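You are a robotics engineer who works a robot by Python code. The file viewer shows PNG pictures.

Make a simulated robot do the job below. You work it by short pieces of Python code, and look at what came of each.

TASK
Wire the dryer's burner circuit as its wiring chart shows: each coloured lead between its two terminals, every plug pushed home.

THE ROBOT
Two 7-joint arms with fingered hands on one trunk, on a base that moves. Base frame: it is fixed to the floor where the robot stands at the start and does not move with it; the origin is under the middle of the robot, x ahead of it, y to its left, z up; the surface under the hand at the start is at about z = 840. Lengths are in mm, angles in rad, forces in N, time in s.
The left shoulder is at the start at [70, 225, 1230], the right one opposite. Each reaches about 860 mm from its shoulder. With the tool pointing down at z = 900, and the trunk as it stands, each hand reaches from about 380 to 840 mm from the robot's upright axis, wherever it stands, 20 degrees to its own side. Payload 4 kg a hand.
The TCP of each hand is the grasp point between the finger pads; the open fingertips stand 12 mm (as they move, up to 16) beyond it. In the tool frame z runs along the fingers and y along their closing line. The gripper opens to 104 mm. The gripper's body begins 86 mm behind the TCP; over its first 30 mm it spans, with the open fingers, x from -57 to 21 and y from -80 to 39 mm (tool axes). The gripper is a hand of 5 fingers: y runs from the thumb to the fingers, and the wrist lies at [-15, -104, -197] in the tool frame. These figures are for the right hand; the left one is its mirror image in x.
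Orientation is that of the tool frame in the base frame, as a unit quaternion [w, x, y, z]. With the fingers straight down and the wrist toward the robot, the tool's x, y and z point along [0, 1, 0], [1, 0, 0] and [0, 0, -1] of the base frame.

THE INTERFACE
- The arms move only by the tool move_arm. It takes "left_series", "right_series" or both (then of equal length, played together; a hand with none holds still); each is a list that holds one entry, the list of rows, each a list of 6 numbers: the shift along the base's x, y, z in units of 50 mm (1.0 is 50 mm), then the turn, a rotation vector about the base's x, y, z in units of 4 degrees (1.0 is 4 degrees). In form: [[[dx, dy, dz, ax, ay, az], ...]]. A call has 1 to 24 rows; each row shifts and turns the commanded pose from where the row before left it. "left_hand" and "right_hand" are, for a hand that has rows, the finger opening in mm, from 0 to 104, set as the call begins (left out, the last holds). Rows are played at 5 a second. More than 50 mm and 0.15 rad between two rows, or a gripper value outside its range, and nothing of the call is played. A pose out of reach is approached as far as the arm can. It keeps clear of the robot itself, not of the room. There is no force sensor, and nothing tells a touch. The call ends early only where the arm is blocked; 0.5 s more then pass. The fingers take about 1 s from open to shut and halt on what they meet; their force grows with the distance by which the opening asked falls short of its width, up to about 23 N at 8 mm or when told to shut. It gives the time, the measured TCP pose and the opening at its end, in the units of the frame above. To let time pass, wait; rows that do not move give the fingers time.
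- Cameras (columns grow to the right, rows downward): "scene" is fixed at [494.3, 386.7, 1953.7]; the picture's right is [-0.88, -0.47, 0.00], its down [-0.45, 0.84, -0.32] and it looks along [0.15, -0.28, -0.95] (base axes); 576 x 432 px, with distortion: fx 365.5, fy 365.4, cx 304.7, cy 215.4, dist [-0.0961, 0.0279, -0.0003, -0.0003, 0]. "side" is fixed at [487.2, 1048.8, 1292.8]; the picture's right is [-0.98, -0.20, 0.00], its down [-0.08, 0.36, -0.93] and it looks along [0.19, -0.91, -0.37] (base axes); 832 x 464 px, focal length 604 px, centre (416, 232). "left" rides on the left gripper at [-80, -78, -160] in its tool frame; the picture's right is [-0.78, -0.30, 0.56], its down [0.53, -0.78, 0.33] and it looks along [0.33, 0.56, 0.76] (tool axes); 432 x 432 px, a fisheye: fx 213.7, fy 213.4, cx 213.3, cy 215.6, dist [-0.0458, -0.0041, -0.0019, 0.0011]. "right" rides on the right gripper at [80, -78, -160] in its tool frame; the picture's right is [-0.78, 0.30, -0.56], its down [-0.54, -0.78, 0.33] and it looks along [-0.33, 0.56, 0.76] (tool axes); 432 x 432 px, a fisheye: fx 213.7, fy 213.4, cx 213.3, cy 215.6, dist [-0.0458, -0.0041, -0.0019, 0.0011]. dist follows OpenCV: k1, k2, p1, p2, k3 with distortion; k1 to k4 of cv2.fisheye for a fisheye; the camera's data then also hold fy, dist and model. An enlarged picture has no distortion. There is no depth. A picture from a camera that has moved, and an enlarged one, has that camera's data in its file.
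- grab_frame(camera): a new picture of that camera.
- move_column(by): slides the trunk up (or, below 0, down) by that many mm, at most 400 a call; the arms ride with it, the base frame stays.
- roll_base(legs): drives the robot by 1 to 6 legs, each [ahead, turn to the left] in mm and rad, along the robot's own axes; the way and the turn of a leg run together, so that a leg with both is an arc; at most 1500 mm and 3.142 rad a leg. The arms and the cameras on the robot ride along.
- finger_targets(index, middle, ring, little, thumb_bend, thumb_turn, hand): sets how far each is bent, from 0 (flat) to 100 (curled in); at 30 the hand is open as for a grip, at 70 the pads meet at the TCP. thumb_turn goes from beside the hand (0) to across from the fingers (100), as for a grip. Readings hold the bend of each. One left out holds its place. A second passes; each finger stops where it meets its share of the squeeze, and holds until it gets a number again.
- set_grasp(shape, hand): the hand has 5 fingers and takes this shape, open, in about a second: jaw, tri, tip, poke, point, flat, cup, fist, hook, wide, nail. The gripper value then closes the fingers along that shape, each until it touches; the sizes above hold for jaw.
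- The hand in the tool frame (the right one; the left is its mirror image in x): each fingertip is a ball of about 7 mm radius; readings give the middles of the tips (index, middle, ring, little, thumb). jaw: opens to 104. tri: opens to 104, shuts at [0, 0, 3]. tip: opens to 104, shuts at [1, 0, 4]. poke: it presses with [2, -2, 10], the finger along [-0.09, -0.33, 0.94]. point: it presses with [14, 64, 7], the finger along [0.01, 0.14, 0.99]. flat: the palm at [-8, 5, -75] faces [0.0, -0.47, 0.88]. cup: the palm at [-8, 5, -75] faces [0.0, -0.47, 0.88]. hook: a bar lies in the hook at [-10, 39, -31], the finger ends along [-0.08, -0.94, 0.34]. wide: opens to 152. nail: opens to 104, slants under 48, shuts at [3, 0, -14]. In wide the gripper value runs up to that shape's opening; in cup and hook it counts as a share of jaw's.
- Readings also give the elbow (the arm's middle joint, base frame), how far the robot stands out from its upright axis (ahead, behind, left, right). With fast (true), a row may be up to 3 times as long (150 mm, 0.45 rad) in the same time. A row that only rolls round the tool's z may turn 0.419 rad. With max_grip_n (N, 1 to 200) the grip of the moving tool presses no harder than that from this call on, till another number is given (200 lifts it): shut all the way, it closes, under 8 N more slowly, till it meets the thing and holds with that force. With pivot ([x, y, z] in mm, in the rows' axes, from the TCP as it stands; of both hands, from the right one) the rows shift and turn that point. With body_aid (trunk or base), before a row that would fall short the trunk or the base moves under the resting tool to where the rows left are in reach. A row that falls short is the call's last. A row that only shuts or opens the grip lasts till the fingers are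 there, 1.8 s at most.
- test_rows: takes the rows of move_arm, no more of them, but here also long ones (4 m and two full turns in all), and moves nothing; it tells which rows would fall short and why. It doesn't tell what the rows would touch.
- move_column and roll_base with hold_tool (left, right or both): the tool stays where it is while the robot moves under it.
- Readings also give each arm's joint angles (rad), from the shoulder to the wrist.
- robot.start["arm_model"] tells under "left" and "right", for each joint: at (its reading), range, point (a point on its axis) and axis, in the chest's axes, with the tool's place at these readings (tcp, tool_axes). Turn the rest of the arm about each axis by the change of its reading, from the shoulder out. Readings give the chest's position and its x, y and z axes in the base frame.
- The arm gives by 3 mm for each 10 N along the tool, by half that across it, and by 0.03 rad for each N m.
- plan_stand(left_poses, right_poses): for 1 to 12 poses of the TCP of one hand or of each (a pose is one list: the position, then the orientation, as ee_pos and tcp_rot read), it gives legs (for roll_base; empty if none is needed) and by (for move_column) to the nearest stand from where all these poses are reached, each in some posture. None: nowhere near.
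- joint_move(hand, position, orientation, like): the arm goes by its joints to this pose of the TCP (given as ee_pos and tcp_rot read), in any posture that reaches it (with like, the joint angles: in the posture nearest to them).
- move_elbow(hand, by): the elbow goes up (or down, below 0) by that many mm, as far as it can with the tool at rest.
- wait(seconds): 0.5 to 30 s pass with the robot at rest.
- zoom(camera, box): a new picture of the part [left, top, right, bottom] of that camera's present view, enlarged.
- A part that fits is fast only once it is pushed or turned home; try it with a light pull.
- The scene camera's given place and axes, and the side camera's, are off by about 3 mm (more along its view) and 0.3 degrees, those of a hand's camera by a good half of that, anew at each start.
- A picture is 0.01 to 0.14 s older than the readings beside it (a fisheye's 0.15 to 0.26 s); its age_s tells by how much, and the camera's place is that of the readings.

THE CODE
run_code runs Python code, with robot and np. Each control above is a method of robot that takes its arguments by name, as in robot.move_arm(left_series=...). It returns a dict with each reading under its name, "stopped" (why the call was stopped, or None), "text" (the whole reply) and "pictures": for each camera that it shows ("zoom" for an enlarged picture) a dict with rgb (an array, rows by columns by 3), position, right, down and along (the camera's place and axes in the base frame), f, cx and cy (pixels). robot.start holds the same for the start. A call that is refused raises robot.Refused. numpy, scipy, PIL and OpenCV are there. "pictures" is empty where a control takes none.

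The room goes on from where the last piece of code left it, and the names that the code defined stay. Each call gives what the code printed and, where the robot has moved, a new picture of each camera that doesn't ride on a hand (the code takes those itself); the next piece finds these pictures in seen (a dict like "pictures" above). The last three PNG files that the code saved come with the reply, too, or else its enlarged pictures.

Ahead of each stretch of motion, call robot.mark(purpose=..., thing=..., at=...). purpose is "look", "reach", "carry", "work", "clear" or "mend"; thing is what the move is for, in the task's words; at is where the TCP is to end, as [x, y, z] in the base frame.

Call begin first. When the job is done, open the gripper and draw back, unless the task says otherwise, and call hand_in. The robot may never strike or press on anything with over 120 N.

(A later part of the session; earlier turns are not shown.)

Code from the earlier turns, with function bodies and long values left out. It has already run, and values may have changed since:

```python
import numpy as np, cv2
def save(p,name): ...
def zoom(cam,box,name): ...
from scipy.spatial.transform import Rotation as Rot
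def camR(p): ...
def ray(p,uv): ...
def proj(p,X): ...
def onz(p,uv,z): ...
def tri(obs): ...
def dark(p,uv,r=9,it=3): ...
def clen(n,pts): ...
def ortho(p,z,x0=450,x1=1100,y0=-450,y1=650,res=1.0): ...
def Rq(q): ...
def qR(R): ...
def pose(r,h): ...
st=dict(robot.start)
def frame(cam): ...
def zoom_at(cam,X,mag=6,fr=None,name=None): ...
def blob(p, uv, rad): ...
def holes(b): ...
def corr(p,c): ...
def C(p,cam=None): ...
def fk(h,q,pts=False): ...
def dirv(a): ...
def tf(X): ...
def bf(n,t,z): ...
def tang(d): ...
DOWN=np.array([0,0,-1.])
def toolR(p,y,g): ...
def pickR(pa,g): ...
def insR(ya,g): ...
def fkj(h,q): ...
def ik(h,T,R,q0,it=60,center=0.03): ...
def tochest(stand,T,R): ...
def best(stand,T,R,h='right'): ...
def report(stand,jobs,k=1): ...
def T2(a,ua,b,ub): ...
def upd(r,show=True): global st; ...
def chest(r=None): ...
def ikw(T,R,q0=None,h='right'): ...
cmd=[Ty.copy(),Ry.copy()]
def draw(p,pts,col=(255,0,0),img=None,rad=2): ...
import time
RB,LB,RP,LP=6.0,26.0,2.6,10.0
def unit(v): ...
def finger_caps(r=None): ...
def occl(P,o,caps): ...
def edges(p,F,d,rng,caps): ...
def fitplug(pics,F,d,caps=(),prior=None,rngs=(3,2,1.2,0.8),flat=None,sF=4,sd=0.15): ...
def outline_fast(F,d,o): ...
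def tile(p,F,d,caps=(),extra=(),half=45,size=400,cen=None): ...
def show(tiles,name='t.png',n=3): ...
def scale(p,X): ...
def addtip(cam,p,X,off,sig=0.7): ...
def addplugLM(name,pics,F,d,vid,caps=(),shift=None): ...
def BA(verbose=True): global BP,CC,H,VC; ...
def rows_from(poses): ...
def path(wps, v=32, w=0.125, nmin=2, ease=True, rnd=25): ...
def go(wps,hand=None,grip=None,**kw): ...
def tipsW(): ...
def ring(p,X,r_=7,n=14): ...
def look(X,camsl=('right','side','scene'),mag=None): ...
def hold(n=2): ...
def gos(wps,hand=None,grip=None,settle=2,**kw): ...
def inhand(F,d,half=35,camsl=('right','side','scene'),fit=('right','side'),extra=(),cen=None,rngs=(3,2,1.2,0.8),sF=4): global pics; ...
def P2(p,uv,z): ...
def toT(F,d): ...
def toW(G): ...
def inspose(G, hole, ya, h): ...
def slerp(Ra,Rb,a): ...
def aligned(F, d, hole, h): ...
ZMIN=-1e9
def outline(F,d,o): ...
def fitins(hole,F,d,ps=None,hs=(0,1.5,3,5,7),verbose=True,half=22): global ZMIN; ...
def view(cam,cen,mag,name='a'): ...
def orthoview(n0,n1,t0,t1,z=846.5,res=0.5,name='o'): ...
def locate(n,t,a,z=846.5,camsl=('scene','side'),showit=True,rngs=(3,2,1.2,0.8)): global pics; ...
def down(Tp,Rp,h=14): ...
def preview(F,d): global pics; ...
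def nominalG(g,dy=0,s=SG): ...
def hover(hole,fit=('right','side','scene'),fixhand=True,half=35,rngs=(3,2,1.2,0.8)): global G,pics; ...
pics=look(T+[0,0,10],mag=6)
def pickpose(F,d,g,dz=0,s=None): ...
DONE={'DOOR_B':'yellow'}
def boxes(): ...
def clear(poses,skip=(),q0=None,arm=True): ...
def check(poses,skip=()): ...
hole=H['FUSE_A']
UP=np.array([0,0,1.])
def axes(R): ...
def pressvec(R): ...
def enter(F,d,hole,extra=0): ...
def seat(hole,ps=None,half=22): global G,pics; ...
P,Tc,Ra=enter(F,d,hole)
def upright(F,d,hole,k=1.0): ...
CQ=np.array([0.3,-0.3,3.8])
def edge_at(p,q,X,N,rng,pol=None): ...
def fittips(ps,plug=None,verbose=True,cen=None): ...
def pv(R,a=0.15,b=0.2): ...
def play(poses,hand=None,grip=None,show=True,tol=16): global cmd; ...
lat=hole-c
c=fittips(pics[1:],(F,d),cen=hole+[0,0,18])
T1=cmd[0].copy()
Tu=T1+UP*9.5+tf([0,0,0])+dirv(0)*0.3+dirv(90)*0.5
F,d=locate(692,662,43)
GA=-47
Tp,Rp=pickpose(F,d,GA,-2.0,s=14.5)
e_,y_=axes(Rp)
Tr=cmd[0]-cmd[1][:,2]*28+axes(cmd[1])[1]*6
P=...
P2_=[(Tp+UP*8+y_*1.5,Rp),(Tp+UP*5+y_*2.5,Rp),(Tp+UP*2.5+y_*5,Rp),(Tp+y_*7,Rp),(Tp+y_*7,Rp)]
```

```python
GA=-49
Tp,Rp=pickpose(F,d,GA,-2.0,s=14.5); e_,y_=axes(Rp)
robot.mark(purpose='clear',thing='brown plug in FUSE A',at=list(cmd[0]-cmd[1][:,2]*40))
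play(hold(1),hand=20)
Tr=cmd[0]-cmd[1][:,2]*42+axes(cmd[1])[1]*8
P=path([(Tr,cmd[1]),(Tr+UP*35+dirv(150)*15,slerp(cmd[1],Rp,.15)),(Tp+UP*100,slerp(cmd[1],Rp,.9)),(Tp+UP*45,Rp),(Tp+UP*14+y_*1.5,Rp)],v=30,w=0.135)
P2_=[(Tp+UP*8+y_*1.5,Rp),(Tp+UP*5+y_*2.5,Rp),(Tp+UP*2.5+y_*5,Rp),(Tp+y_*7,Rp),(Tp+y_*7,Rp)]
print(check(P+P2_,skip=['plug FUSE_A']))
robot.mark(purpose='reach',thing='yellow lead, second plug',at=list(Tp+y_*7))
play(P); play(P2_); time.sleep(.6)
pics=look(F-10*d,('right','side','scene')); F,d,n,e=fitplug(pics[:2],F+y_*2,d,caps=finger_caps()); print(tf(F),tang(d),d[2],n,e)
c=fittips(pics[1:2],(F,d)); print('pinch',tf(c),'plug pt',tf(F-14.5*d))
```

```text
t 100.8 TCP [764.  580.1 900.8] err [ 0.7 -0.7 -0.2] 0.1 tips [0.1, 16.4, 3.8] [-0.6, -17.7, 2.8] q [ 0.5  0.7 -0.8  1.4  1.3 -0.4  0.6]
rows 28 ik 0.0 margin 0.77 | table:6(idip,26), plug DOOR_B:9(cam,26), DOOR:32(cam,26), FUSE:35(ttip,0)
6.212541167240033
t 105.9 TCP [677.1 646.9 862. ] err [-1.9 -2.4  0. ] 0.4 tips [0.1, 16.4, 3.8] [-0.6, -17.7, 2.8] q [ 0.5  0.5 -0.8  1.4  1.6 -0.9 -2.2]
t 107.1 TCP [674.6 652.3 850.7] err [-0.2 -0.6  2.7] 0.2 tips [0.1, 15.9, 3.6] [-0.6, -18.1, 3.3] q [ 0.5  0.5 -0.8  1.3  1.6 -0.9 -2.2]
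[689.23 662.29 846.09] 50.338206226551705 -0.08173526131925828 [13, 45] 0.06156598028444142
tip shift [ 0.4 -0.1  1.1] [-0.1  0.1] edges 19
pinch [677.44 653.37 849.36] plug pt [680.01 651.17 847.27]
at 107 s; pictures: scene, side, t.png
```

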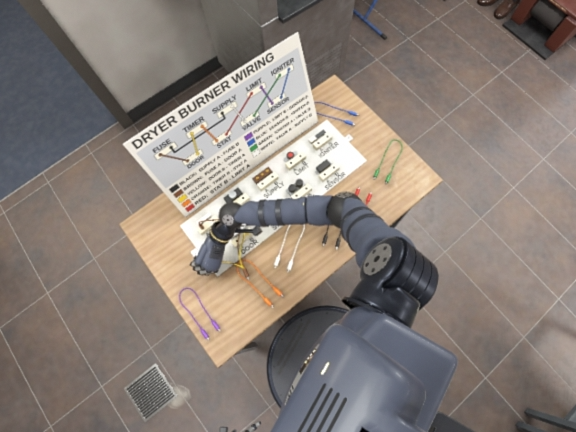

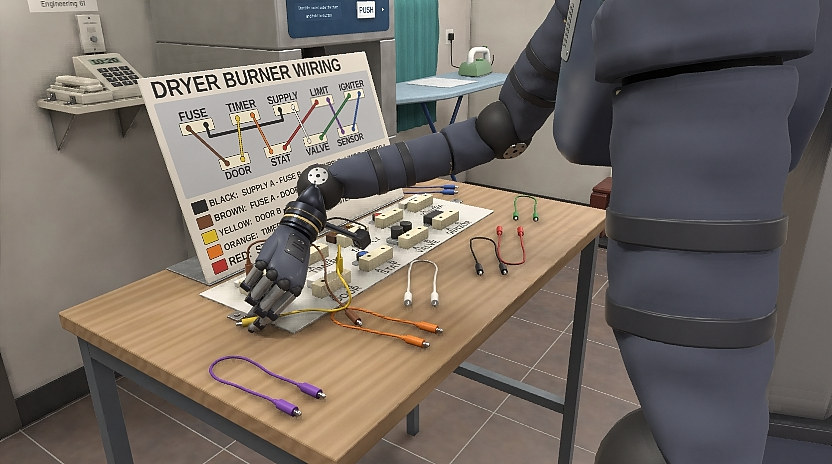

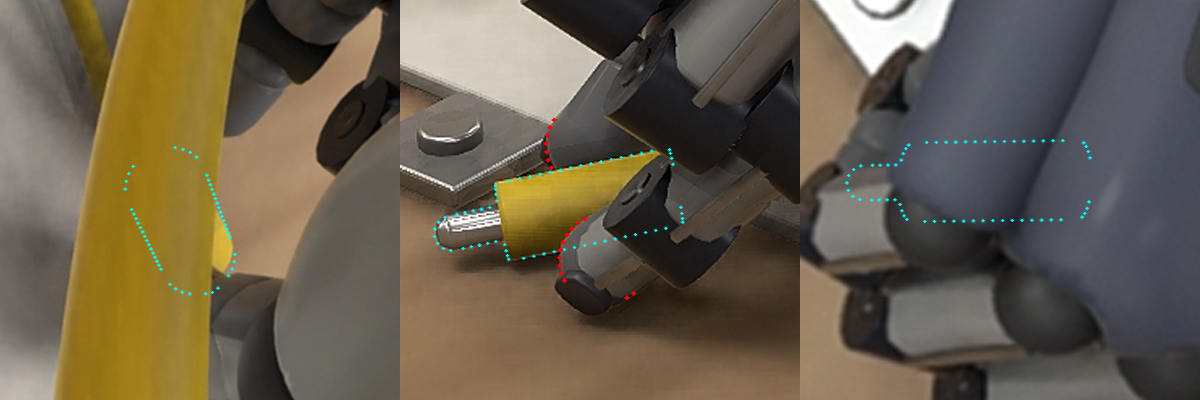

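```python
Tq=cmd[0]-UP*1.0+y_*1.0
play([(Tq,Rp)]*4,hand=0,grip=8)
robot.mark(purpose='carry',thing='yellow lead, second plug to TIMER A',at=list(H['TIMER_A']+[0,0,17]))
play([(Tq+UP*z,Rp) for z in(4,11,20,28,28)],hand=0,grip=5); time.sleep(.6)
G=nominalG(GA+3,s=14.5); F,d=inhand(*toW(G),camsl=('right','side','scene')); G=toT(F,d)
c=fittips(pics[1:],(F,d)); v=F-d*((F-c)@d)-c; print('axis-pinch',tf(v),'s',(F-c)@d)
```

```text
t 108.4 TCP [672.3 655.6 852.2] err [-1.8  2.   5.2] 0.3 tips [1.4, 11.0, 4.0] [0.7, -10.0, 2.0] q [ 0.5  0.5 -0.8  1.3  1.6 -0.9 -2.2]
t 109.8 TCP [673.3 652.  875.1] err [-0.7 -1.6  0.1] 0.3 tips [0.9, 11.1, 5.0] [-0.2, -11.9, 3.3] q [ 0.5  0.5 -0.8  1.4  1.6 -0.9 -2.1]
F [684.4 662.3 868.3] d [ 0.74  0.66 -0.09] n [14, 36] e 0.1 | tool F [-7.  -1.7 14.9] gamma -43.9 dy -7.9
tip shift [-0.3 -0.2  0. ] [-1.8  0.3] edges 17
axis-pinch [-0.46  0.21 -2.17] s 13.254349159220235
at 110 s; pictures: scene, side, t.png
```

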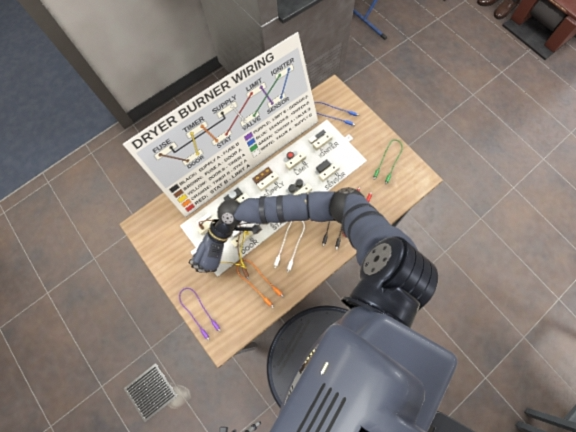

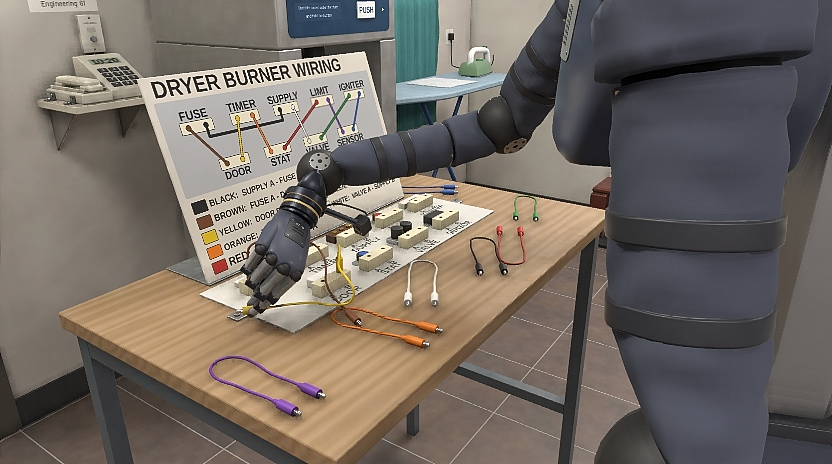

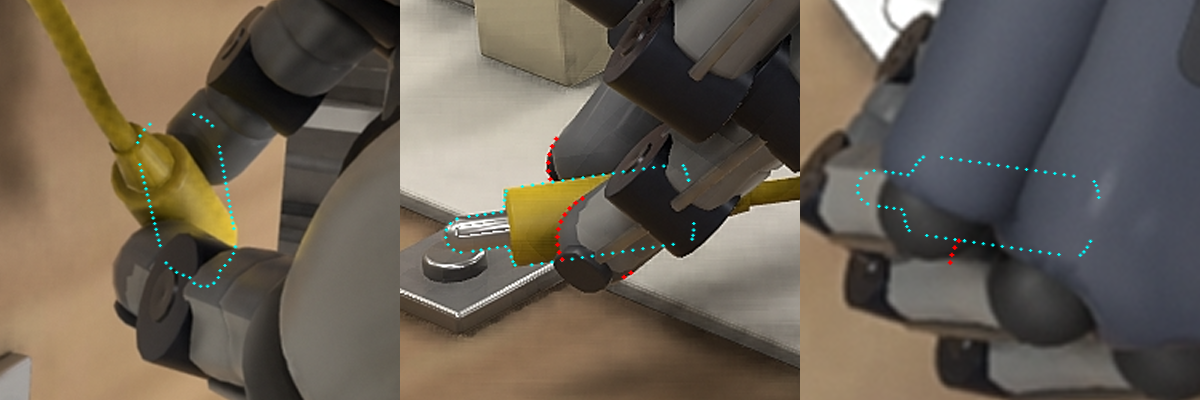

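```python
def score(ps,F,d,caps):
    sc=0
    for p in ps:
        q=C(p); uv=proj(q,outline_fast(F,d,q['position']))
        sc+=sum(w*np.exp(-(((uv[i]-t)@nn)/s_/0.3)**2) for i,t,nn,s_,w in edges(p,F,d,0.8,caps))
    return sc
def pinchprior(sig=1.5):
    tw=tipsW(); c=(tw[0]+tw[1])/2
    return lambda F,d:(F-d*((F-c)@d)-c)/sig
def multifit(ps,G0,dg=(-8,0,8),ds=(-2.5,0,2.5)):
    caps=finger_caps(); g0=np.degrees(np.arctan2(G0[1][0],G0[1][2])); dy0=np.degrees(np.arcsin(G0[1][1])); ft=np.array(st['right_fingertips']); c=(ft[0]+ft[4])/2; s0=(G0[0]-c)@G0[1]; out=[]
    for a in dg:
        for b in ds:
            dt=nominalG(g0+a,dy0)[1]; F,d=toW((c+(s0+b)*dt,dt))
            F,d,n,e=fitplug(ps,F,d,caps=caps,prior=pinchprior(),rngs=(3,1.8,1.1,.7)); out.append((score(ps,F,d,caps),F,d))
    out.sort(key=lambda a:-a[0]); print('scores',[round(a[0]) for a in out]); return out[0][1:]
def ginfo(F,d):
    global G
    G=toT(F,d); ft=np.array(st['right_fingertips']); c=(ft[0]+ft[4])/2; v=G[0]-c; sg=np.sign(G[1][0])
    print('gamma',round(np.degrees(np.arctan2(G[1][0],G[1][2])),1),'dy',round(np.degrees(np.arcsin(G[1][1])),1),'s',round(v@G[1],1),'outward',round(v@np.array([-sg*G[1][2],0,sg*G[1][0]]),1),'tip dist',round(ft[0][1]-ft[4][1],1))
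F,d=multifit(pics[:2],nominalG(-50,s=14)); ginfo(F,d)
show([tile(p,F,d,caps=finger_caps(),half=30) for p in pics[:2]])
```

```text
scores [31, 25, 25, 24, 23, 21, 16, 14, 13]
gamma -58.0 dy -3.0 s 12.4 outward 1.9 tip dist 23.0
at 110 s; pictures: t.png
```

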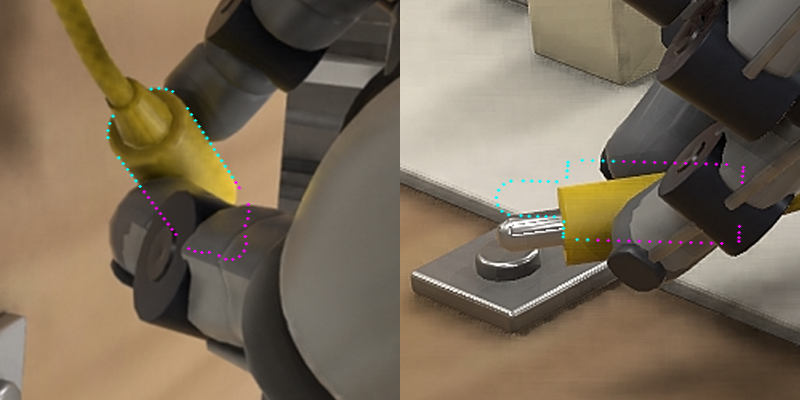

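```python
def multifit(ps,G0,dg=(-7,0,7),dys=(-8,0,8),ds=(0,),verbose=True):
    caps=finger_caps(); g0=np.degrees(np.arctan2(G0[1][0],G0[1][2])); dy0=np.degrees(np.arcsin(G0[1][1])); ft=np.array(st['right_fingertips']); c=(ft[0]+ft[4])/2; s0=(G0[0]-c)@G0[1]; out=[]
    for a in dg:
      for y in dys:
        for b in ds:
            dt=nominalG(g0+a,dy0+y)[1]; sg=np.sign(dt[0]); F,d=toW((c+(s0+b)*dt+np.array([-sg*dt[2],0,sg*dt[0]])*1.2,dt))
            F,d,n,e=fitplug(ps,F,d,caps=caps,prior=pinchprior(2.5),rngs=(3,1.8,1.1,.7)); out.append((score(ps,F,d,caps),F,d))
    out.sort(key=lambda a:-a[0])
    if verbose: print('scores',[round(a[0]) for a in out])
    return out[0][1:]
F,d=multifit(pics[:2],nominalG(-48,5,s=13)); ginfo(F,d)
show([tile(p,F,d,caps=finger_caps(),half=30) for p in pics[:2]])
```

```text
scores [47, 47, 47, 47, 47, 47, 47, 47, 46]
gamma -50.7 dy 3.9 s 13.0 outward 3.4 tip dist 23.0
at 110 s; pictures: t.png
```

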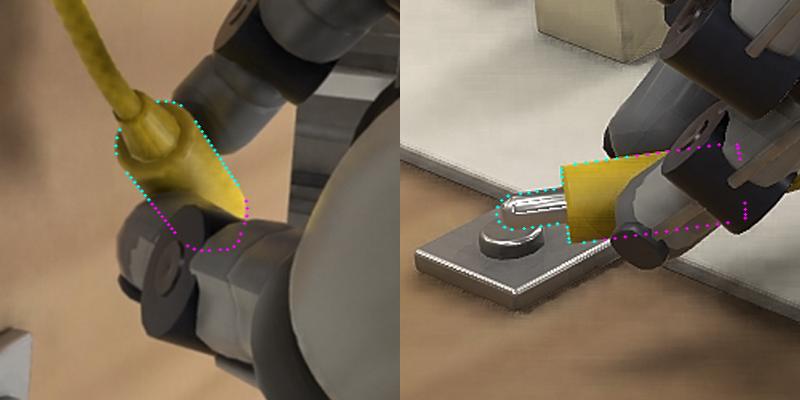

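```python
def offs(F,d,c):
    T,R=pose(st,'right'); v=R.T@(F-d*((F-c)@d)-c); dt=R.T@d; sg=np.sign(dt[0]); print('outward',round(v@np.array([-sg*dt[2],0,sg*dt[0]]),1),'y',round(v[1],1),'s',round((F-c)@d,1))
c=fittips(pics[:2],(F,d)); offs(F,d,c)
```

```text
tip shift [ 0.6 -0.4 -1.8] [-0.7 -0.4] edges 32
outward 1.6 y -0.7 s 13.0
at 110 s; pictures: t.png
```

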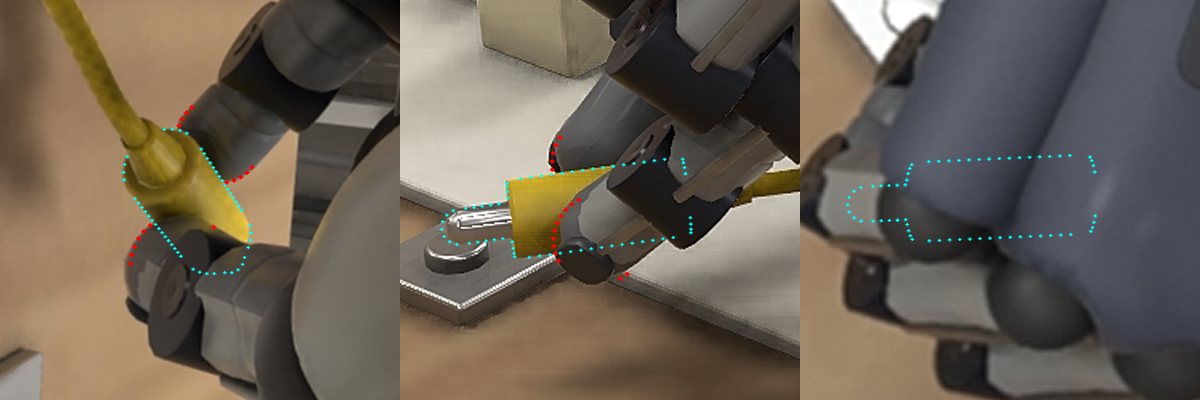

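```python
G=nominalG(-50.7,3.9,s=13); G=(G[0]+np.array([0.63,0,0.77])*1.6,G[1])
hole=H['TIMER_A']; Ti,Ri=inspose(G,hole,8,10)
print(clear([inspose(G,hole,8,-10)]))
P=path([(bf(680,620,965),slerp(cmd[1],Ri,.25)),(bf(715,520,995),slerp(cmd[1],Ri,.75)),(Ti+UP*45,Ri),(Ti,Ri)],v=32,w=0.14)
assert check(P)>0
play(P+[P[-1]]*2); time.sleep(.6)
def hover(hole,fit=('right','side','scene'),half=35,fixhand=True):
    global pics,G
    F,d=toW(G); pics=look(F-2*d); caps=finger_caps(); p=pics[0]; ft=np.array(st['right_fingertips'])
    if ft[0][1]-ft[4][1]<16: print('PLUG LOST?')
    ps=[p for p in pics if p['cam'] in fit]
    F,d=multifit(ps,G); ginfo(F,d)
    print('tip-hole',tf(F+LP*d-hole).round(1),'tilt',np.degrees(tf(-d)[:2]).round(1))
    show([tile(p,F,d,caps=caps,extra=[hole],half=half,cen=F-2*d) for p in pics]); return F,d
F,d=hover(hole)
```

```text
rows 1 ik 0.0 margin 1.05 | TIMERc:4(rpip,0), TIMER:5(itip,0), table:24(lpip,0), SUPPLYc:28(lmcp,0)
3.6946309815579177
rows 22 ik 0.0 margin 0.79 | TIMERc:19(rpip,21), TIMER:25(itip,21), plug DOOR_B:40(cam,0), SUPPLY:41(ldip,21)
t 114.7 TCP [761.1 458.5 901.4] err [ 1.2 -1.8 -1.1] 0.1 tips [0.9, 11.1, 5.0] [-0.2, -11.9, 3.3] q [ 0.3  0.9 -0.7  1.4  1.9 -0.4  0.1]
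scores [75, 74, 74, 74, 73, 73, 73, 64, 61]
gamma -57.6 dy 5.5 s 13.2 outward 1.9 tip dist 23.0
tip-hole [ 1.  -4.   8.4] tilt [-2.6  6.4]
at 115 s; pictures: scene, side, t.png
```

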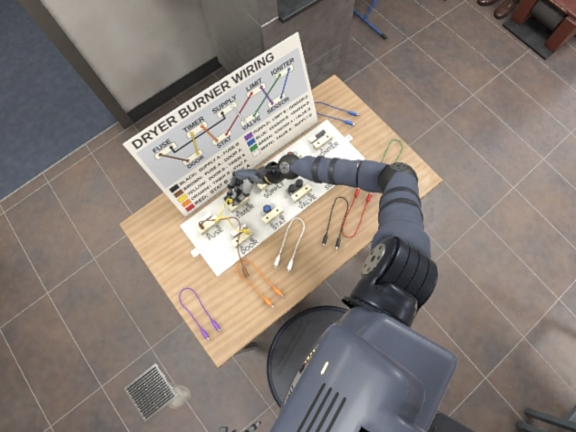

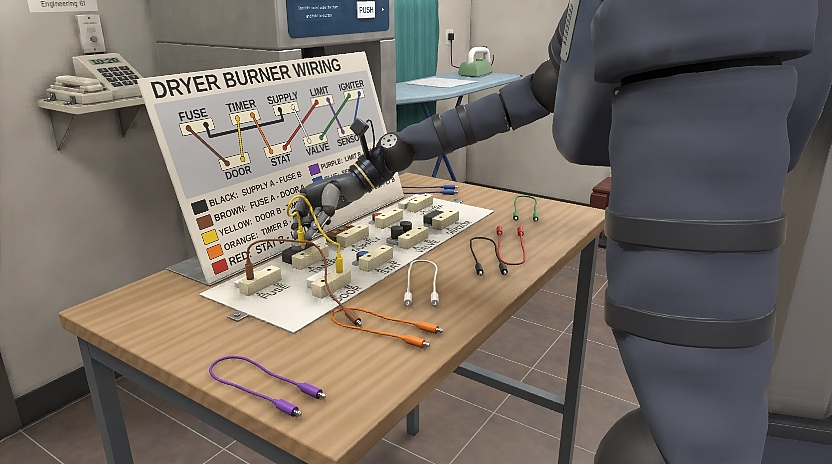

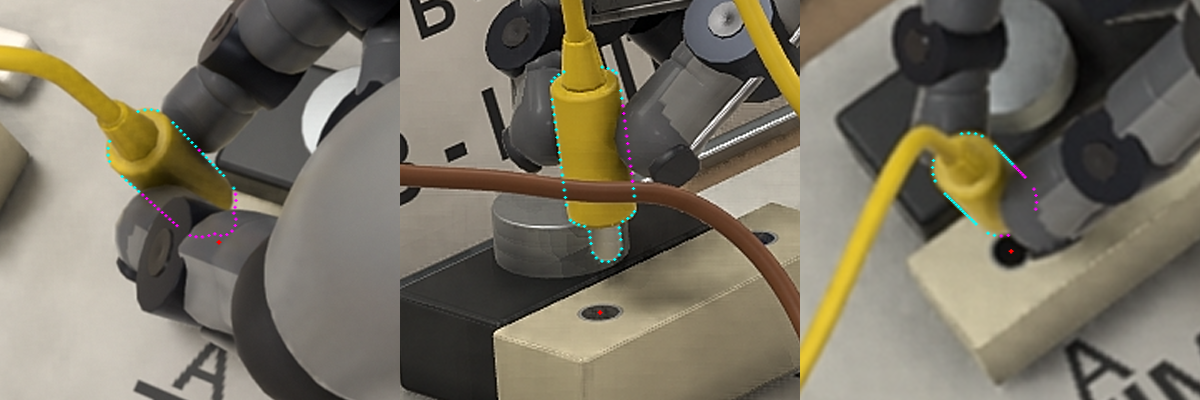

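```python
def enter(F,d,hole,kg=1.0,s=None):
    # kg: share of the tilt about the closing line that the hand takes out itself
    ax=np.cross(d,DOWN); rv=ax/max(np.linalg.norm(ax),1e-9)*np.arccos(np.clip(d@DOWN,-1,1)); y=cmd[1][:,1]
    rv=rv-(1-kg)*y*(rv@y); dR=Rot.from_rotvec(rv).as_matrix(); tip=F+LP*d; d2=dR@d
    Ta=hole+UP*2.5+dR@(cmd[0]-tip); Ra=dR@cmd[1]
    tw=tipsW(); s=s or (F-(tw[0]+tw[1])/2)@d
    lat=d2*(s+LP); lat[2]=0
    P=path([(Ta,Ra)],v=4,w=0.05,ease=False)+[(Ta,Ra),(Ta-UP*2.5,Ra),(Ta-UP*5+lat*.15,Ra),(Ta-UP*6.5+lat*.65,Ra),(Ta-UP*7.5+lat,Ra)]
    return P,P[-1][0],Ra
P,Tc,Ra=enter(F,d,hole,kg=0.0)
robot.mark(purpose='work',thing='yellow plug into TIMER A',at=list(Tc-UP*5))
assert clear(P+[(Tc-UP*5,Ra)])>0
play(P)
play([(Tc-UP*z,Ra) for z in(2,4,6,6,6)],hand=0,grip=12)
def seat(hole,ps=None,half=25,tips=True):
    global pics,G
    time.sleep(.6); pics=look(hole+[0,0,12]); use=[p for p in pics if p['cam'] in (ps or ('side','scene'))]
    F,d=fitins(hole,None,DOWN,ps=use,half=half,verbose=not tips); G=toT(F,d); c=None
    if tips:
        global ZMIN
        ZMIN=hole[2]+.8; c=fittips(use,(F,d),cen=hole+UP*15); ZMIN=-1e9; print('pinch-hole',tf(c-hole).round(1),end=' '); offs(F,d,c)
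    return F,d,c
F,d,c=seat(hole)
```

```text
rows 8 ik 0.0 margin 0.98 | TIMERc:2(rpip,7), TIMER:6(itip,7), table:25(lpip,7), SUPPLYc:30(lmcp,7)
t 116.5 TCP [760.6 461.4 890.2] err [ 0.6 -0.3  1.1] 0.3 tips [1.2, 10.9, 4.0] [1.8, -12.1, 3.5] q [ 0.3  0.9 -0.7  1.3  1.9 -0.4  0. ]
t 118.0 TCP [760.9 462.6 884.7] err [0.9 0.9 1.6] 0.1 tips [2.6, 4.7, 3.2] [0.5, -5.6, 3.7] q [ 0.3  0.9 -0.7  1.3  1.9 -0.4  0. ]
front-hole [0.13 0.28 3.43] tilt(n,t) deg [2.4 4.6] scores [(10, 3.4), (7, 3.8), (6, 6.3), (5, 1.6), (5, 1.6)]
tip shift [ 0.3 -1.6 -0.6] [-0.   0.8] edges 6
pinch-hole [ 1.6 -0.4 15.8] outward 1.8 y -0.7 s 12.4
at 118 s; pictures: scene, side, t.png
```

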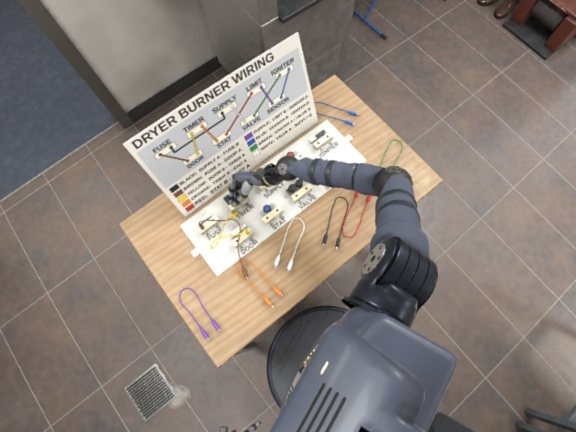

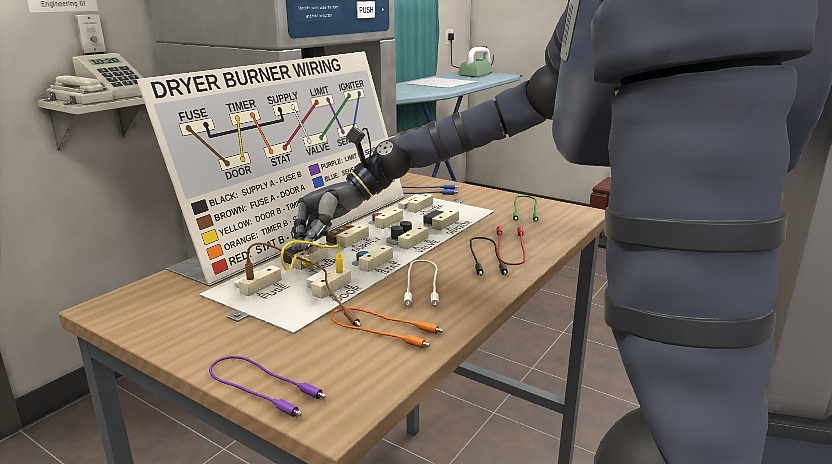

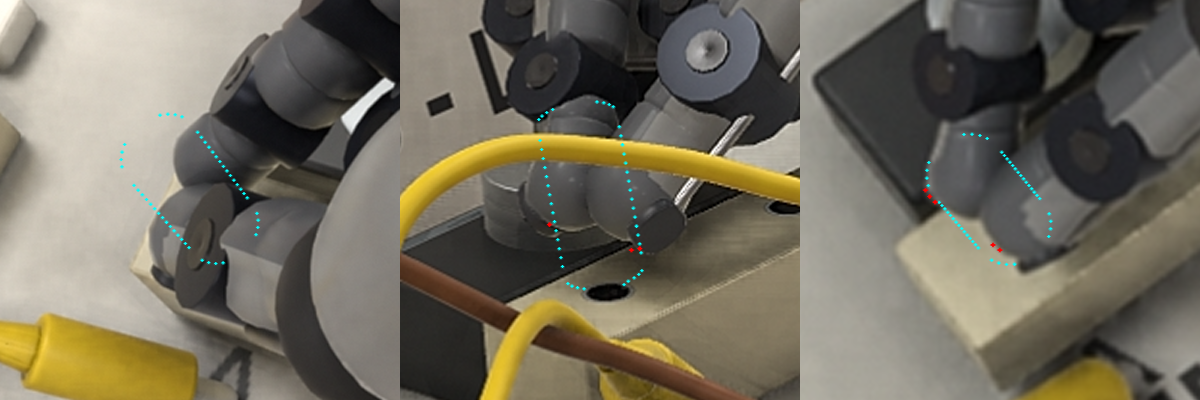

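```python
robot.mark(purpose='mend',thing='yellow lead (plug squeezed out)',at=list(cmd[0]-cmd[1][:,2]*60+UP*30))
T0=cmd[0].copy(); R0=cmd[1].copy()
gos([(T0+UP*15-R0[:,2]*10,R0),(T0-R0[:,2]*55+UP*35,R0)],hand=24,grip=8,v=20,settle=1)
time.sleep(1)
orthoview(520,820,380,680); zoom('side',[225,205,385,335],'a')
```

```text
t 119.8 TCP [768.5 418.4 954.1] err [-1.2 -1.6  1.4] 0.1 tips [0.2, 19.3, 4.6] [0.2, -20.4, 4.0] q [ 0.3  1.1 -0.6  1.5  2.  -0.5  0.1]
at 120 s; pictures: scene, side, o.png, a.png
```

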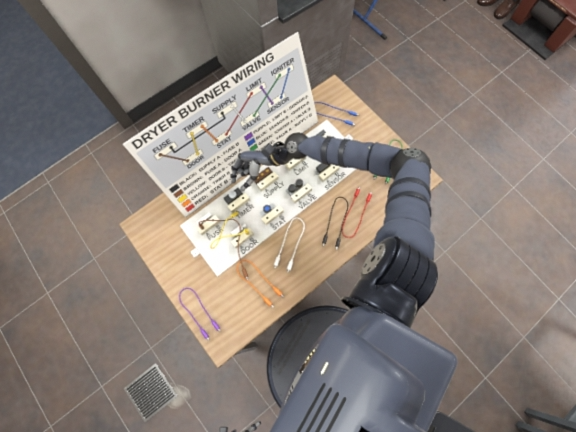

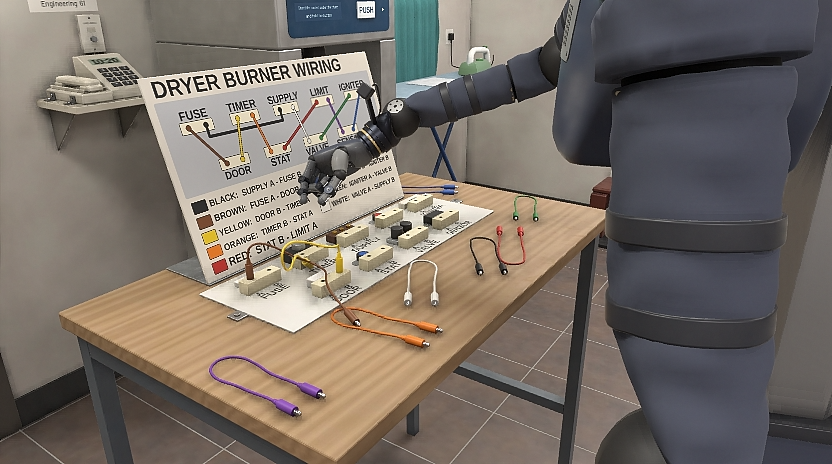

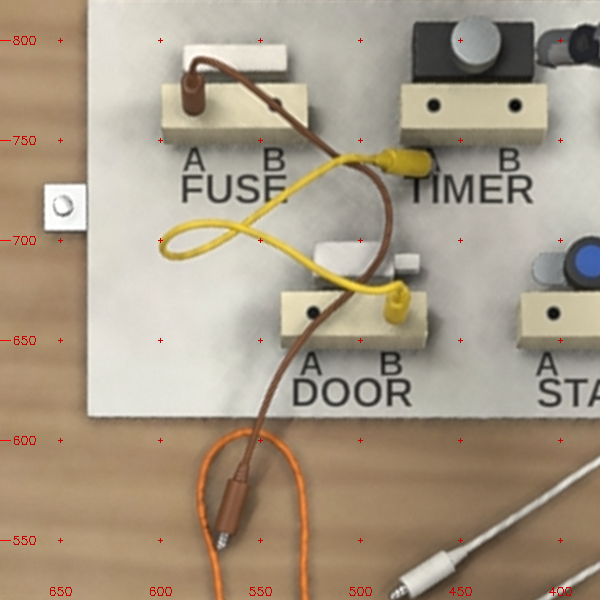

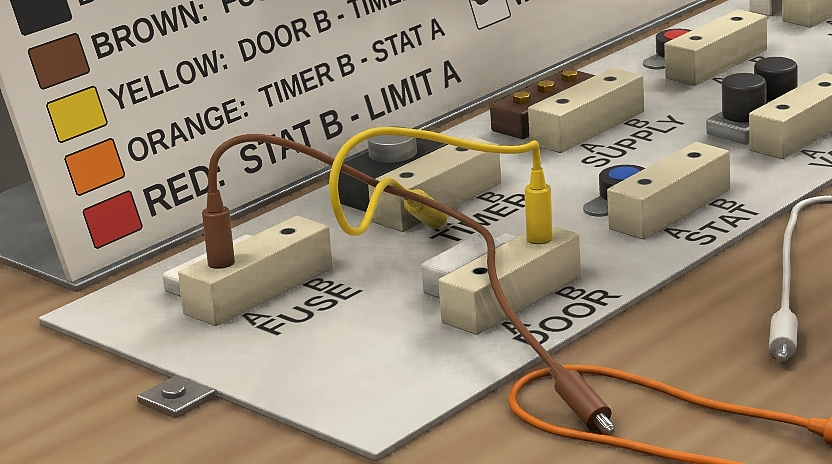

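```python
X=bf(730,478,862); pics=look(X,mag=None)
pics[0]=zoom_at('right',X,mag=6)
show([tile(p,None,None,cen=X,extra=[X],half=40) for p in pics])
```

```text
at 120 s; pictures: t.png
```

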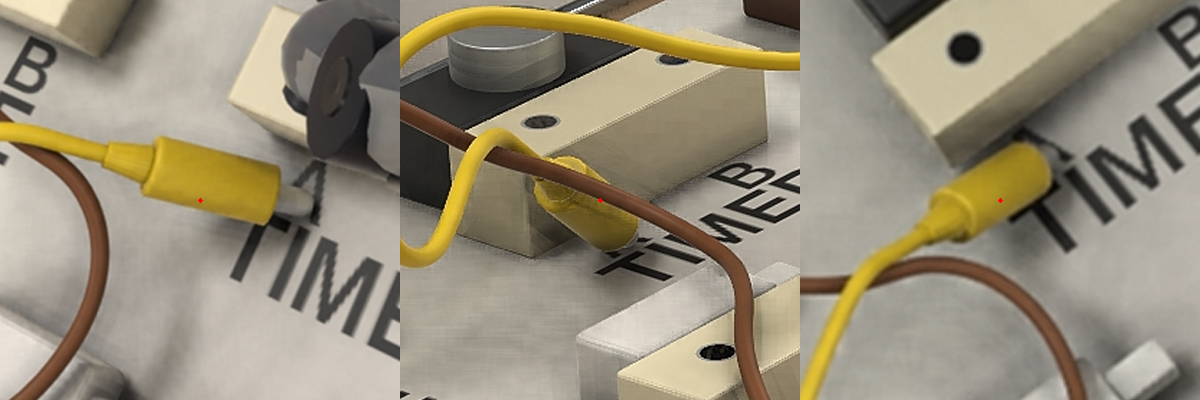

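```python
def tileray(p,cen,half,xy,size=400):
    q=C(p); c=proj(q,cen); sc_=q['f']/((cen-q['position'])@q['along']); k=size/(2*half*sc_); return q,(np.array(xy,float)-size/2)/k+c
Fa,ra=tri([tileray(pics[0],X,40,(272,196)),tileray(pics[1],X,40,(212,228)),tileray(pics[2],X,40,(230,165))])
Ba,rb=tri([tileray(pics[0],X,40,(152,166)),tileray(pics[1],X,40,(162,183)),tileray(pics[2],X,40,(153,213))])
print(tf(Fa),ra,tf(Ba),rb,np.linalg.norm(Fa-Ba))
F,d,n,e=fitplug(pics,Fa,unit(Fa-Ba)); print(tf(F),tang(d),np.degrees(np.arcsin(d[2])),n,e,'tip',tf(F+LP*d),'s15',tf(F-15*d),'s20',tf(F-20*d))
show([tile(p,F,d,half=30) for p in pics])
```

```text
[736.62 468.7  850.89] [0.62 0.29 0.55] [731.3  487.19 868.94] [0.42 0.24 0.2 ] 26.378876978244826
[736.25 469.39 851.77] -73.13147265286682 -42.1501815813987 [58, 49, 55] 0.15242529591730417 tip [738.4  462.3  845.05] s15 [733.03 480.03 861.83] s20 [731.95 483.58 865.19]
at 120 s; pictures: t.png
```

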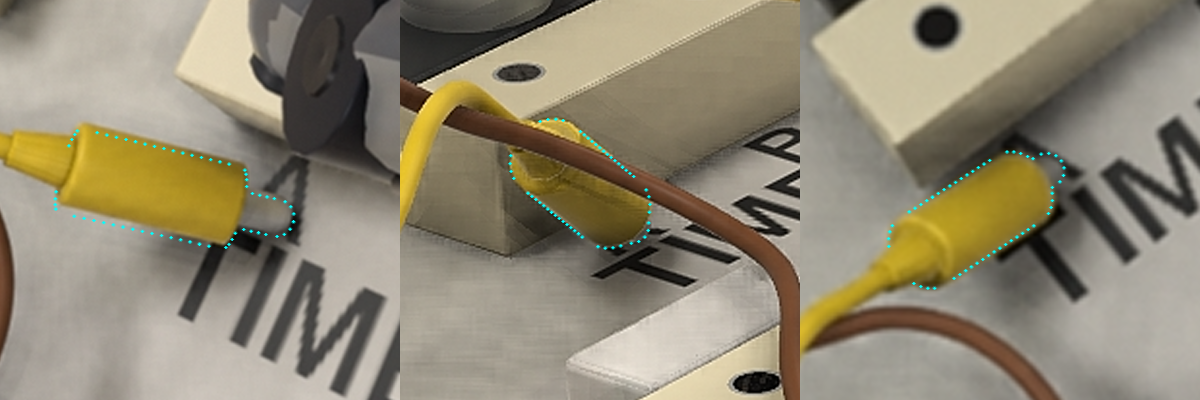

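```python
F,d,n,e=fitplug(pics[1:],F,d); print(tf(F),tang(d),np.degrees(np.arcsin(d[2])))
def airpose(F,d,g,s,roll=0):
    y0=dirv(tang(d)-90*np.sign(g)); y0=unit(y0-d*(y0@d)); pd=np.cross(d,y0); pd*=-np.sign(pd[2])
    y=y0*np.cos(np.radians(roll))+pd*np.sin(np.radians(roll)); R=toolR(d,y,g); return F-s*d-R@CQ,R
GA=-42; SS=18
Tp,Rp=airpose(F,d,GA,SS,27)
P=path([(Tp+UP*55,slerp(cmd[1],Rp,.85)),(Tp+UP*30,Rp),(Tp+UP*12,Rp)],v=20)+down(Tp,Rp,12)+[(Tp,Rp)]
print(check(P))
robot.mark(purpose='reach',thing='yellow lead, second plug',at=list(Tp))
play(P,hand=21); time.sleep(.6)
pics=look(F-14*d); F,d,n,e=fitplug(pics,F,d,caps=finger_caps()); print(tf(F),tang(d),np.degrees(np.arcsin(d[2])),n,e)
c=fittips(pics[1:],(F,d)); offs(F,d,c)
```

```text
[735.94 469.3  851.9 ] -73.73451568100164 -41.738063793574796
rows 16 ik 0.0 margin 0.88 | TIMER:3(itip,12), FUSE:17(ipip,14), DOORc:20(ttip,14), TIMERc:22(lpip,14)
2.6794622059310793
t 123.1 TCP [735.3 482.2 867. ] err [ 1.8 -0.8 -0.4] 0.2 tips [0.5, 17.7, 3.8] [0.7, -17.8, 3.4] q [ 0.8  0.8 -1.2  1.5  0.9 -1.1  0.4]
[736.49 469.21 851.98] -73.58116208871 -41.59006470538091 [36, 50, 20] 0.0850765716772171
tip shift [-0.2 -1.5  1.4] [-0.2 -0.1] edges 40
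outward 2.2 y 0.5 s 17.2
at 123 s; pictures: scene, side, t.png
```

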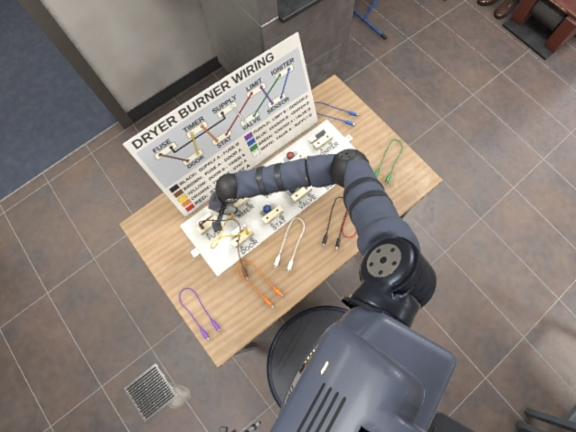

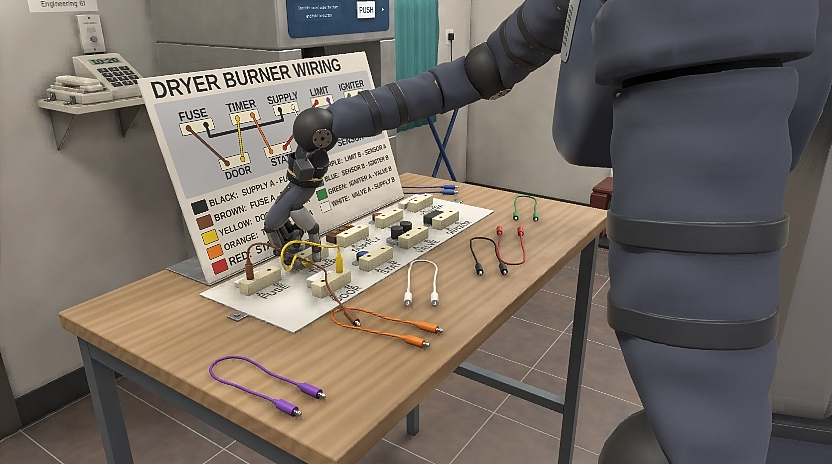

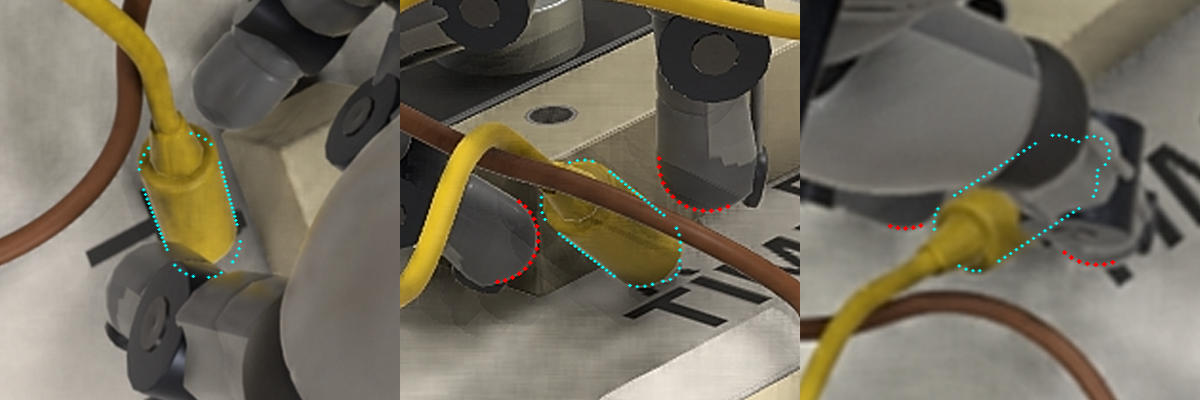

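```python
v=F-d*((F-c)@d)-c; Tq=cmd[0]+v
play([(Tq,Rp)]*2); play([(Tq,Rp)]*3,hand=0,grip=6)
G=nominalG(GA,0,17.2)
robot.mark(purpose='carry',thing='yellow lead, second plug to TIMER A',at=list(H['TIMER_A']+[0,0,19]))
hole=H['TIMER_A']; Ti,Ri=inspose(G,hole,10,10)
P=path([(cmd[0]+UP*30+dirv(180)*4,slerp(cmd[1],Ri,.2)),(Ti+UP*10+dirv(170)*8,slerp(cmd[1],Ri,.85)),(Ti,Ri)],v=16,w=0.11,rnd=10)
print(check(P),[round(tf(T+R@(G[0]+LP*G[1]))[2]) for T,R in P],[round(tf(T+R@(G[0]+LP*G[1]))[0]) for T,R in P])
play(P+[P[-1]]*2); time.sleep(.6)
F,d=hover(hole); c=fittips(pics[1:],(F,d),cen=F-5*d); offs(F,d,c)
```

```text
t 123.6 TCP [734.1 483.1 865.1] err [ 1.5 -1.2 -0.6] 0.3 tips [0.5, 17.7, 3.8] [0.7, -17.8, 3.4] q [ 0.8  0.8 -1.2  1.5  0.9 -1.1  0.4]
t 125.2 TCP [734.  483.3 865.1] err [ 1.4 -1.  -0.6] 0.3 tips [1.0, 11.2, 4.3] [-0.2, -11.9, 2.7] q [ 0.8  0.8 -1.2  1.5  0.9 -1.1  0.4]
rows 11 ik 0.0 margin 0.92 | TIMER:5(itip,0), DOORc:20(ttip,0), FUSE:21(idip,0), TIMERc:24(itip,10)
5.013270052113095 [852, 865, 872, 874, 877, 879, 882, 885, 884, 880, 877] [735, 732, 732, 735, 738, 741, 745, 748, 753, 757, 759]
t 127.9 TCP [760.3 462.7 907.1] err [ 0.8  0.5 -0.1] 0.4 tips [1.0, 11.2, 4.3] [1.0, -11.1, 2.8] q [ 0.4  1.  -0.9  1.5  1.6 -0.3  0.4]
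scores [39, 39, 38, 38, 37, 36, 36, 33, 33]
gamma -46.7 dy 1.6 s 14.8 outward -0.8 tip dist 22.3
tip-hole [ 1.6 -1.9 13.1] tilt [-2.4  4.2]
tip shift [ 0.9 -1.3  0.4] [0.4 0.1] edges 26
outward 0.6 y -1.5 s 15.1
at 128 s; pictures: scene, side, t.png
```

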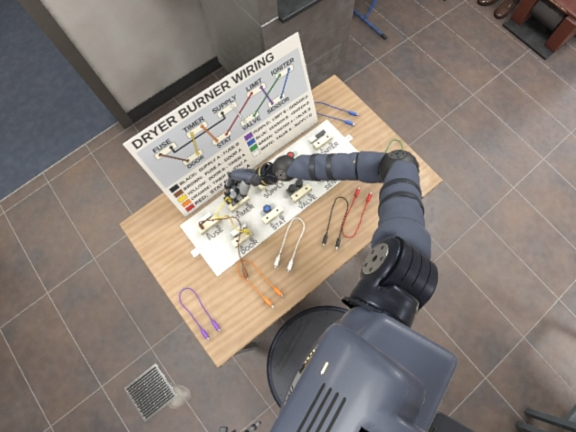

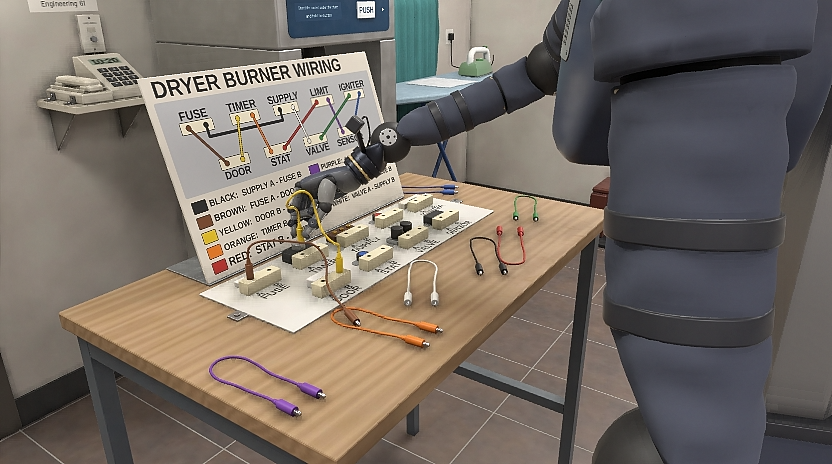

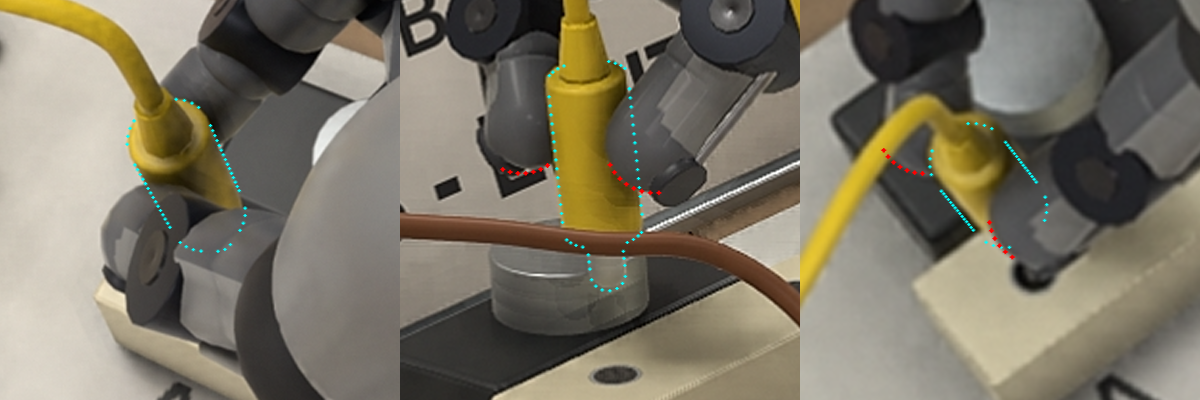

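```python
P,Tc,Ra=enter(F,d,hole,kg=0.8)
robot.mark(purpose='work',thing='yellow plug into TIMER A',at=list(Tc-UP*5))
assert clear(P+[(Tc-UP*5,Ra)])>0
play(P+[(Tc-UP*z,Ra) for z in(1.5,3,3,3)],hand=0,grip=7)
F,d,c=seat(hole)
```

```text
rows 9 ik 0.0 margin 1.04 | TIMERc:5(rpip,8), TIMER:6(itip,8), table:32(lpip,8), SUPPLY:36(ldip,8)
t 130.4 TCP [761.3 461.2 888.1] err [ 2.3 -1.   2.1] 0.5 tips [1.7, 10.0, 3.9] [1.6, -10.9, 3.4] q [ 0.3  0.9 -0.7  1.4  1.9 -0.4  0. ]
front-hole [ 0.27 -0.28  5.98] tilt(n,t) deg [ 2.6 -2.5] scores [(48, 6.0), (48, 6.0), (33, 4.1), (28, 2.8), (27, 1.1)]
tip shift [-1.  -0.6  1.8] [-0.1  0.4] edges 28
pinch-hole [ 0.6 -0.7 21.2] outward -0.3 y 0.3 s 15.2
at 130 s; pictures: scene, side, t.png
```

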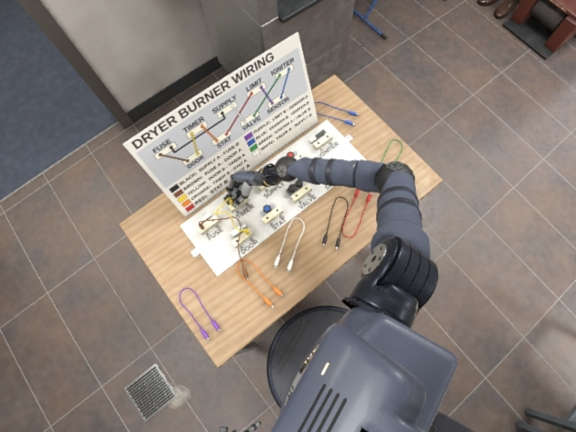

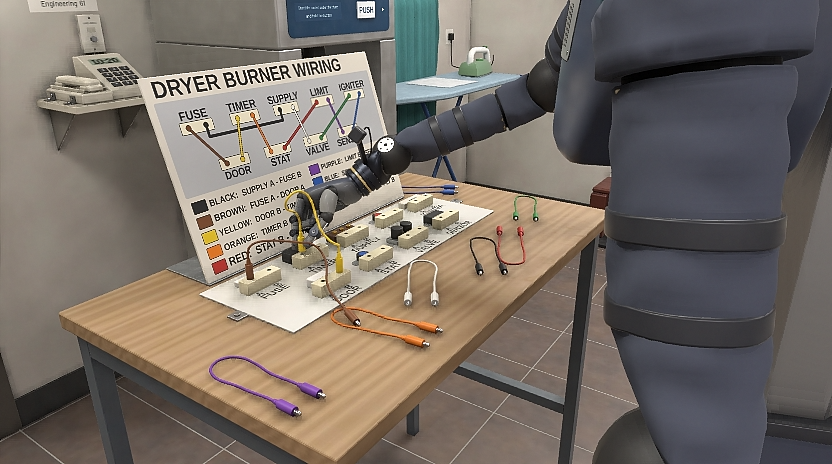

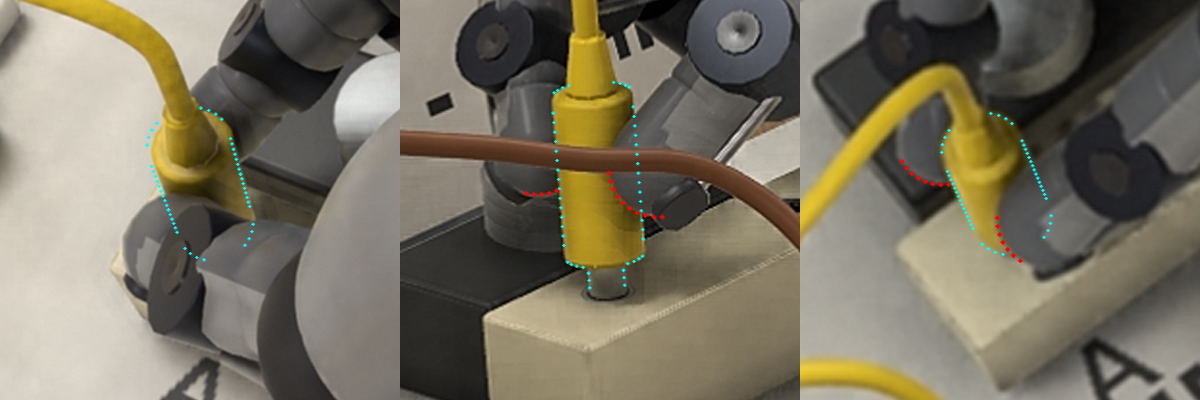

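```python
def latfix(F,d,c,hole):
    s=(F-c)@d; a=F-s*d-hole; b=c-hole; o=-(a+b)/2; o[2]=0; return o
T1=cmd[0]+latfix(F,d,c,hole)
play([(T1-UP*z,Ra) for z in(0,1.5,3,4.5,6,7.5,7.5,7.5)],hand=0,grip=15)
F,d,c=seat(hole)
```

```text
t 132.1 TCP [760.7 462.7 882.9] err [ 2.5 -0.3  4.4] 0.3 tips [0.8, 9.8, 4.8] [1.6, -11.0, 3.2] q [ 0.3  0.9 -0.7  1.4  1.9 -0.4  0. ]
front-hole [0.14 0.1  0.36] tilt(n,t) deg [ 3.8 -0.3] scores [(39, 0.4), (38, 0.4), (37, 0.6), (29, 2.0), (27, 8.2)]
tip shift [-0.5  0.2  2. ] [-0.5  1.4] edges 30
pinch-hole [ 0.4  1.6 15.6] outward -1.7 y 0.5 s 15.2
at 132 s; pictures: scene, side, t.png
```

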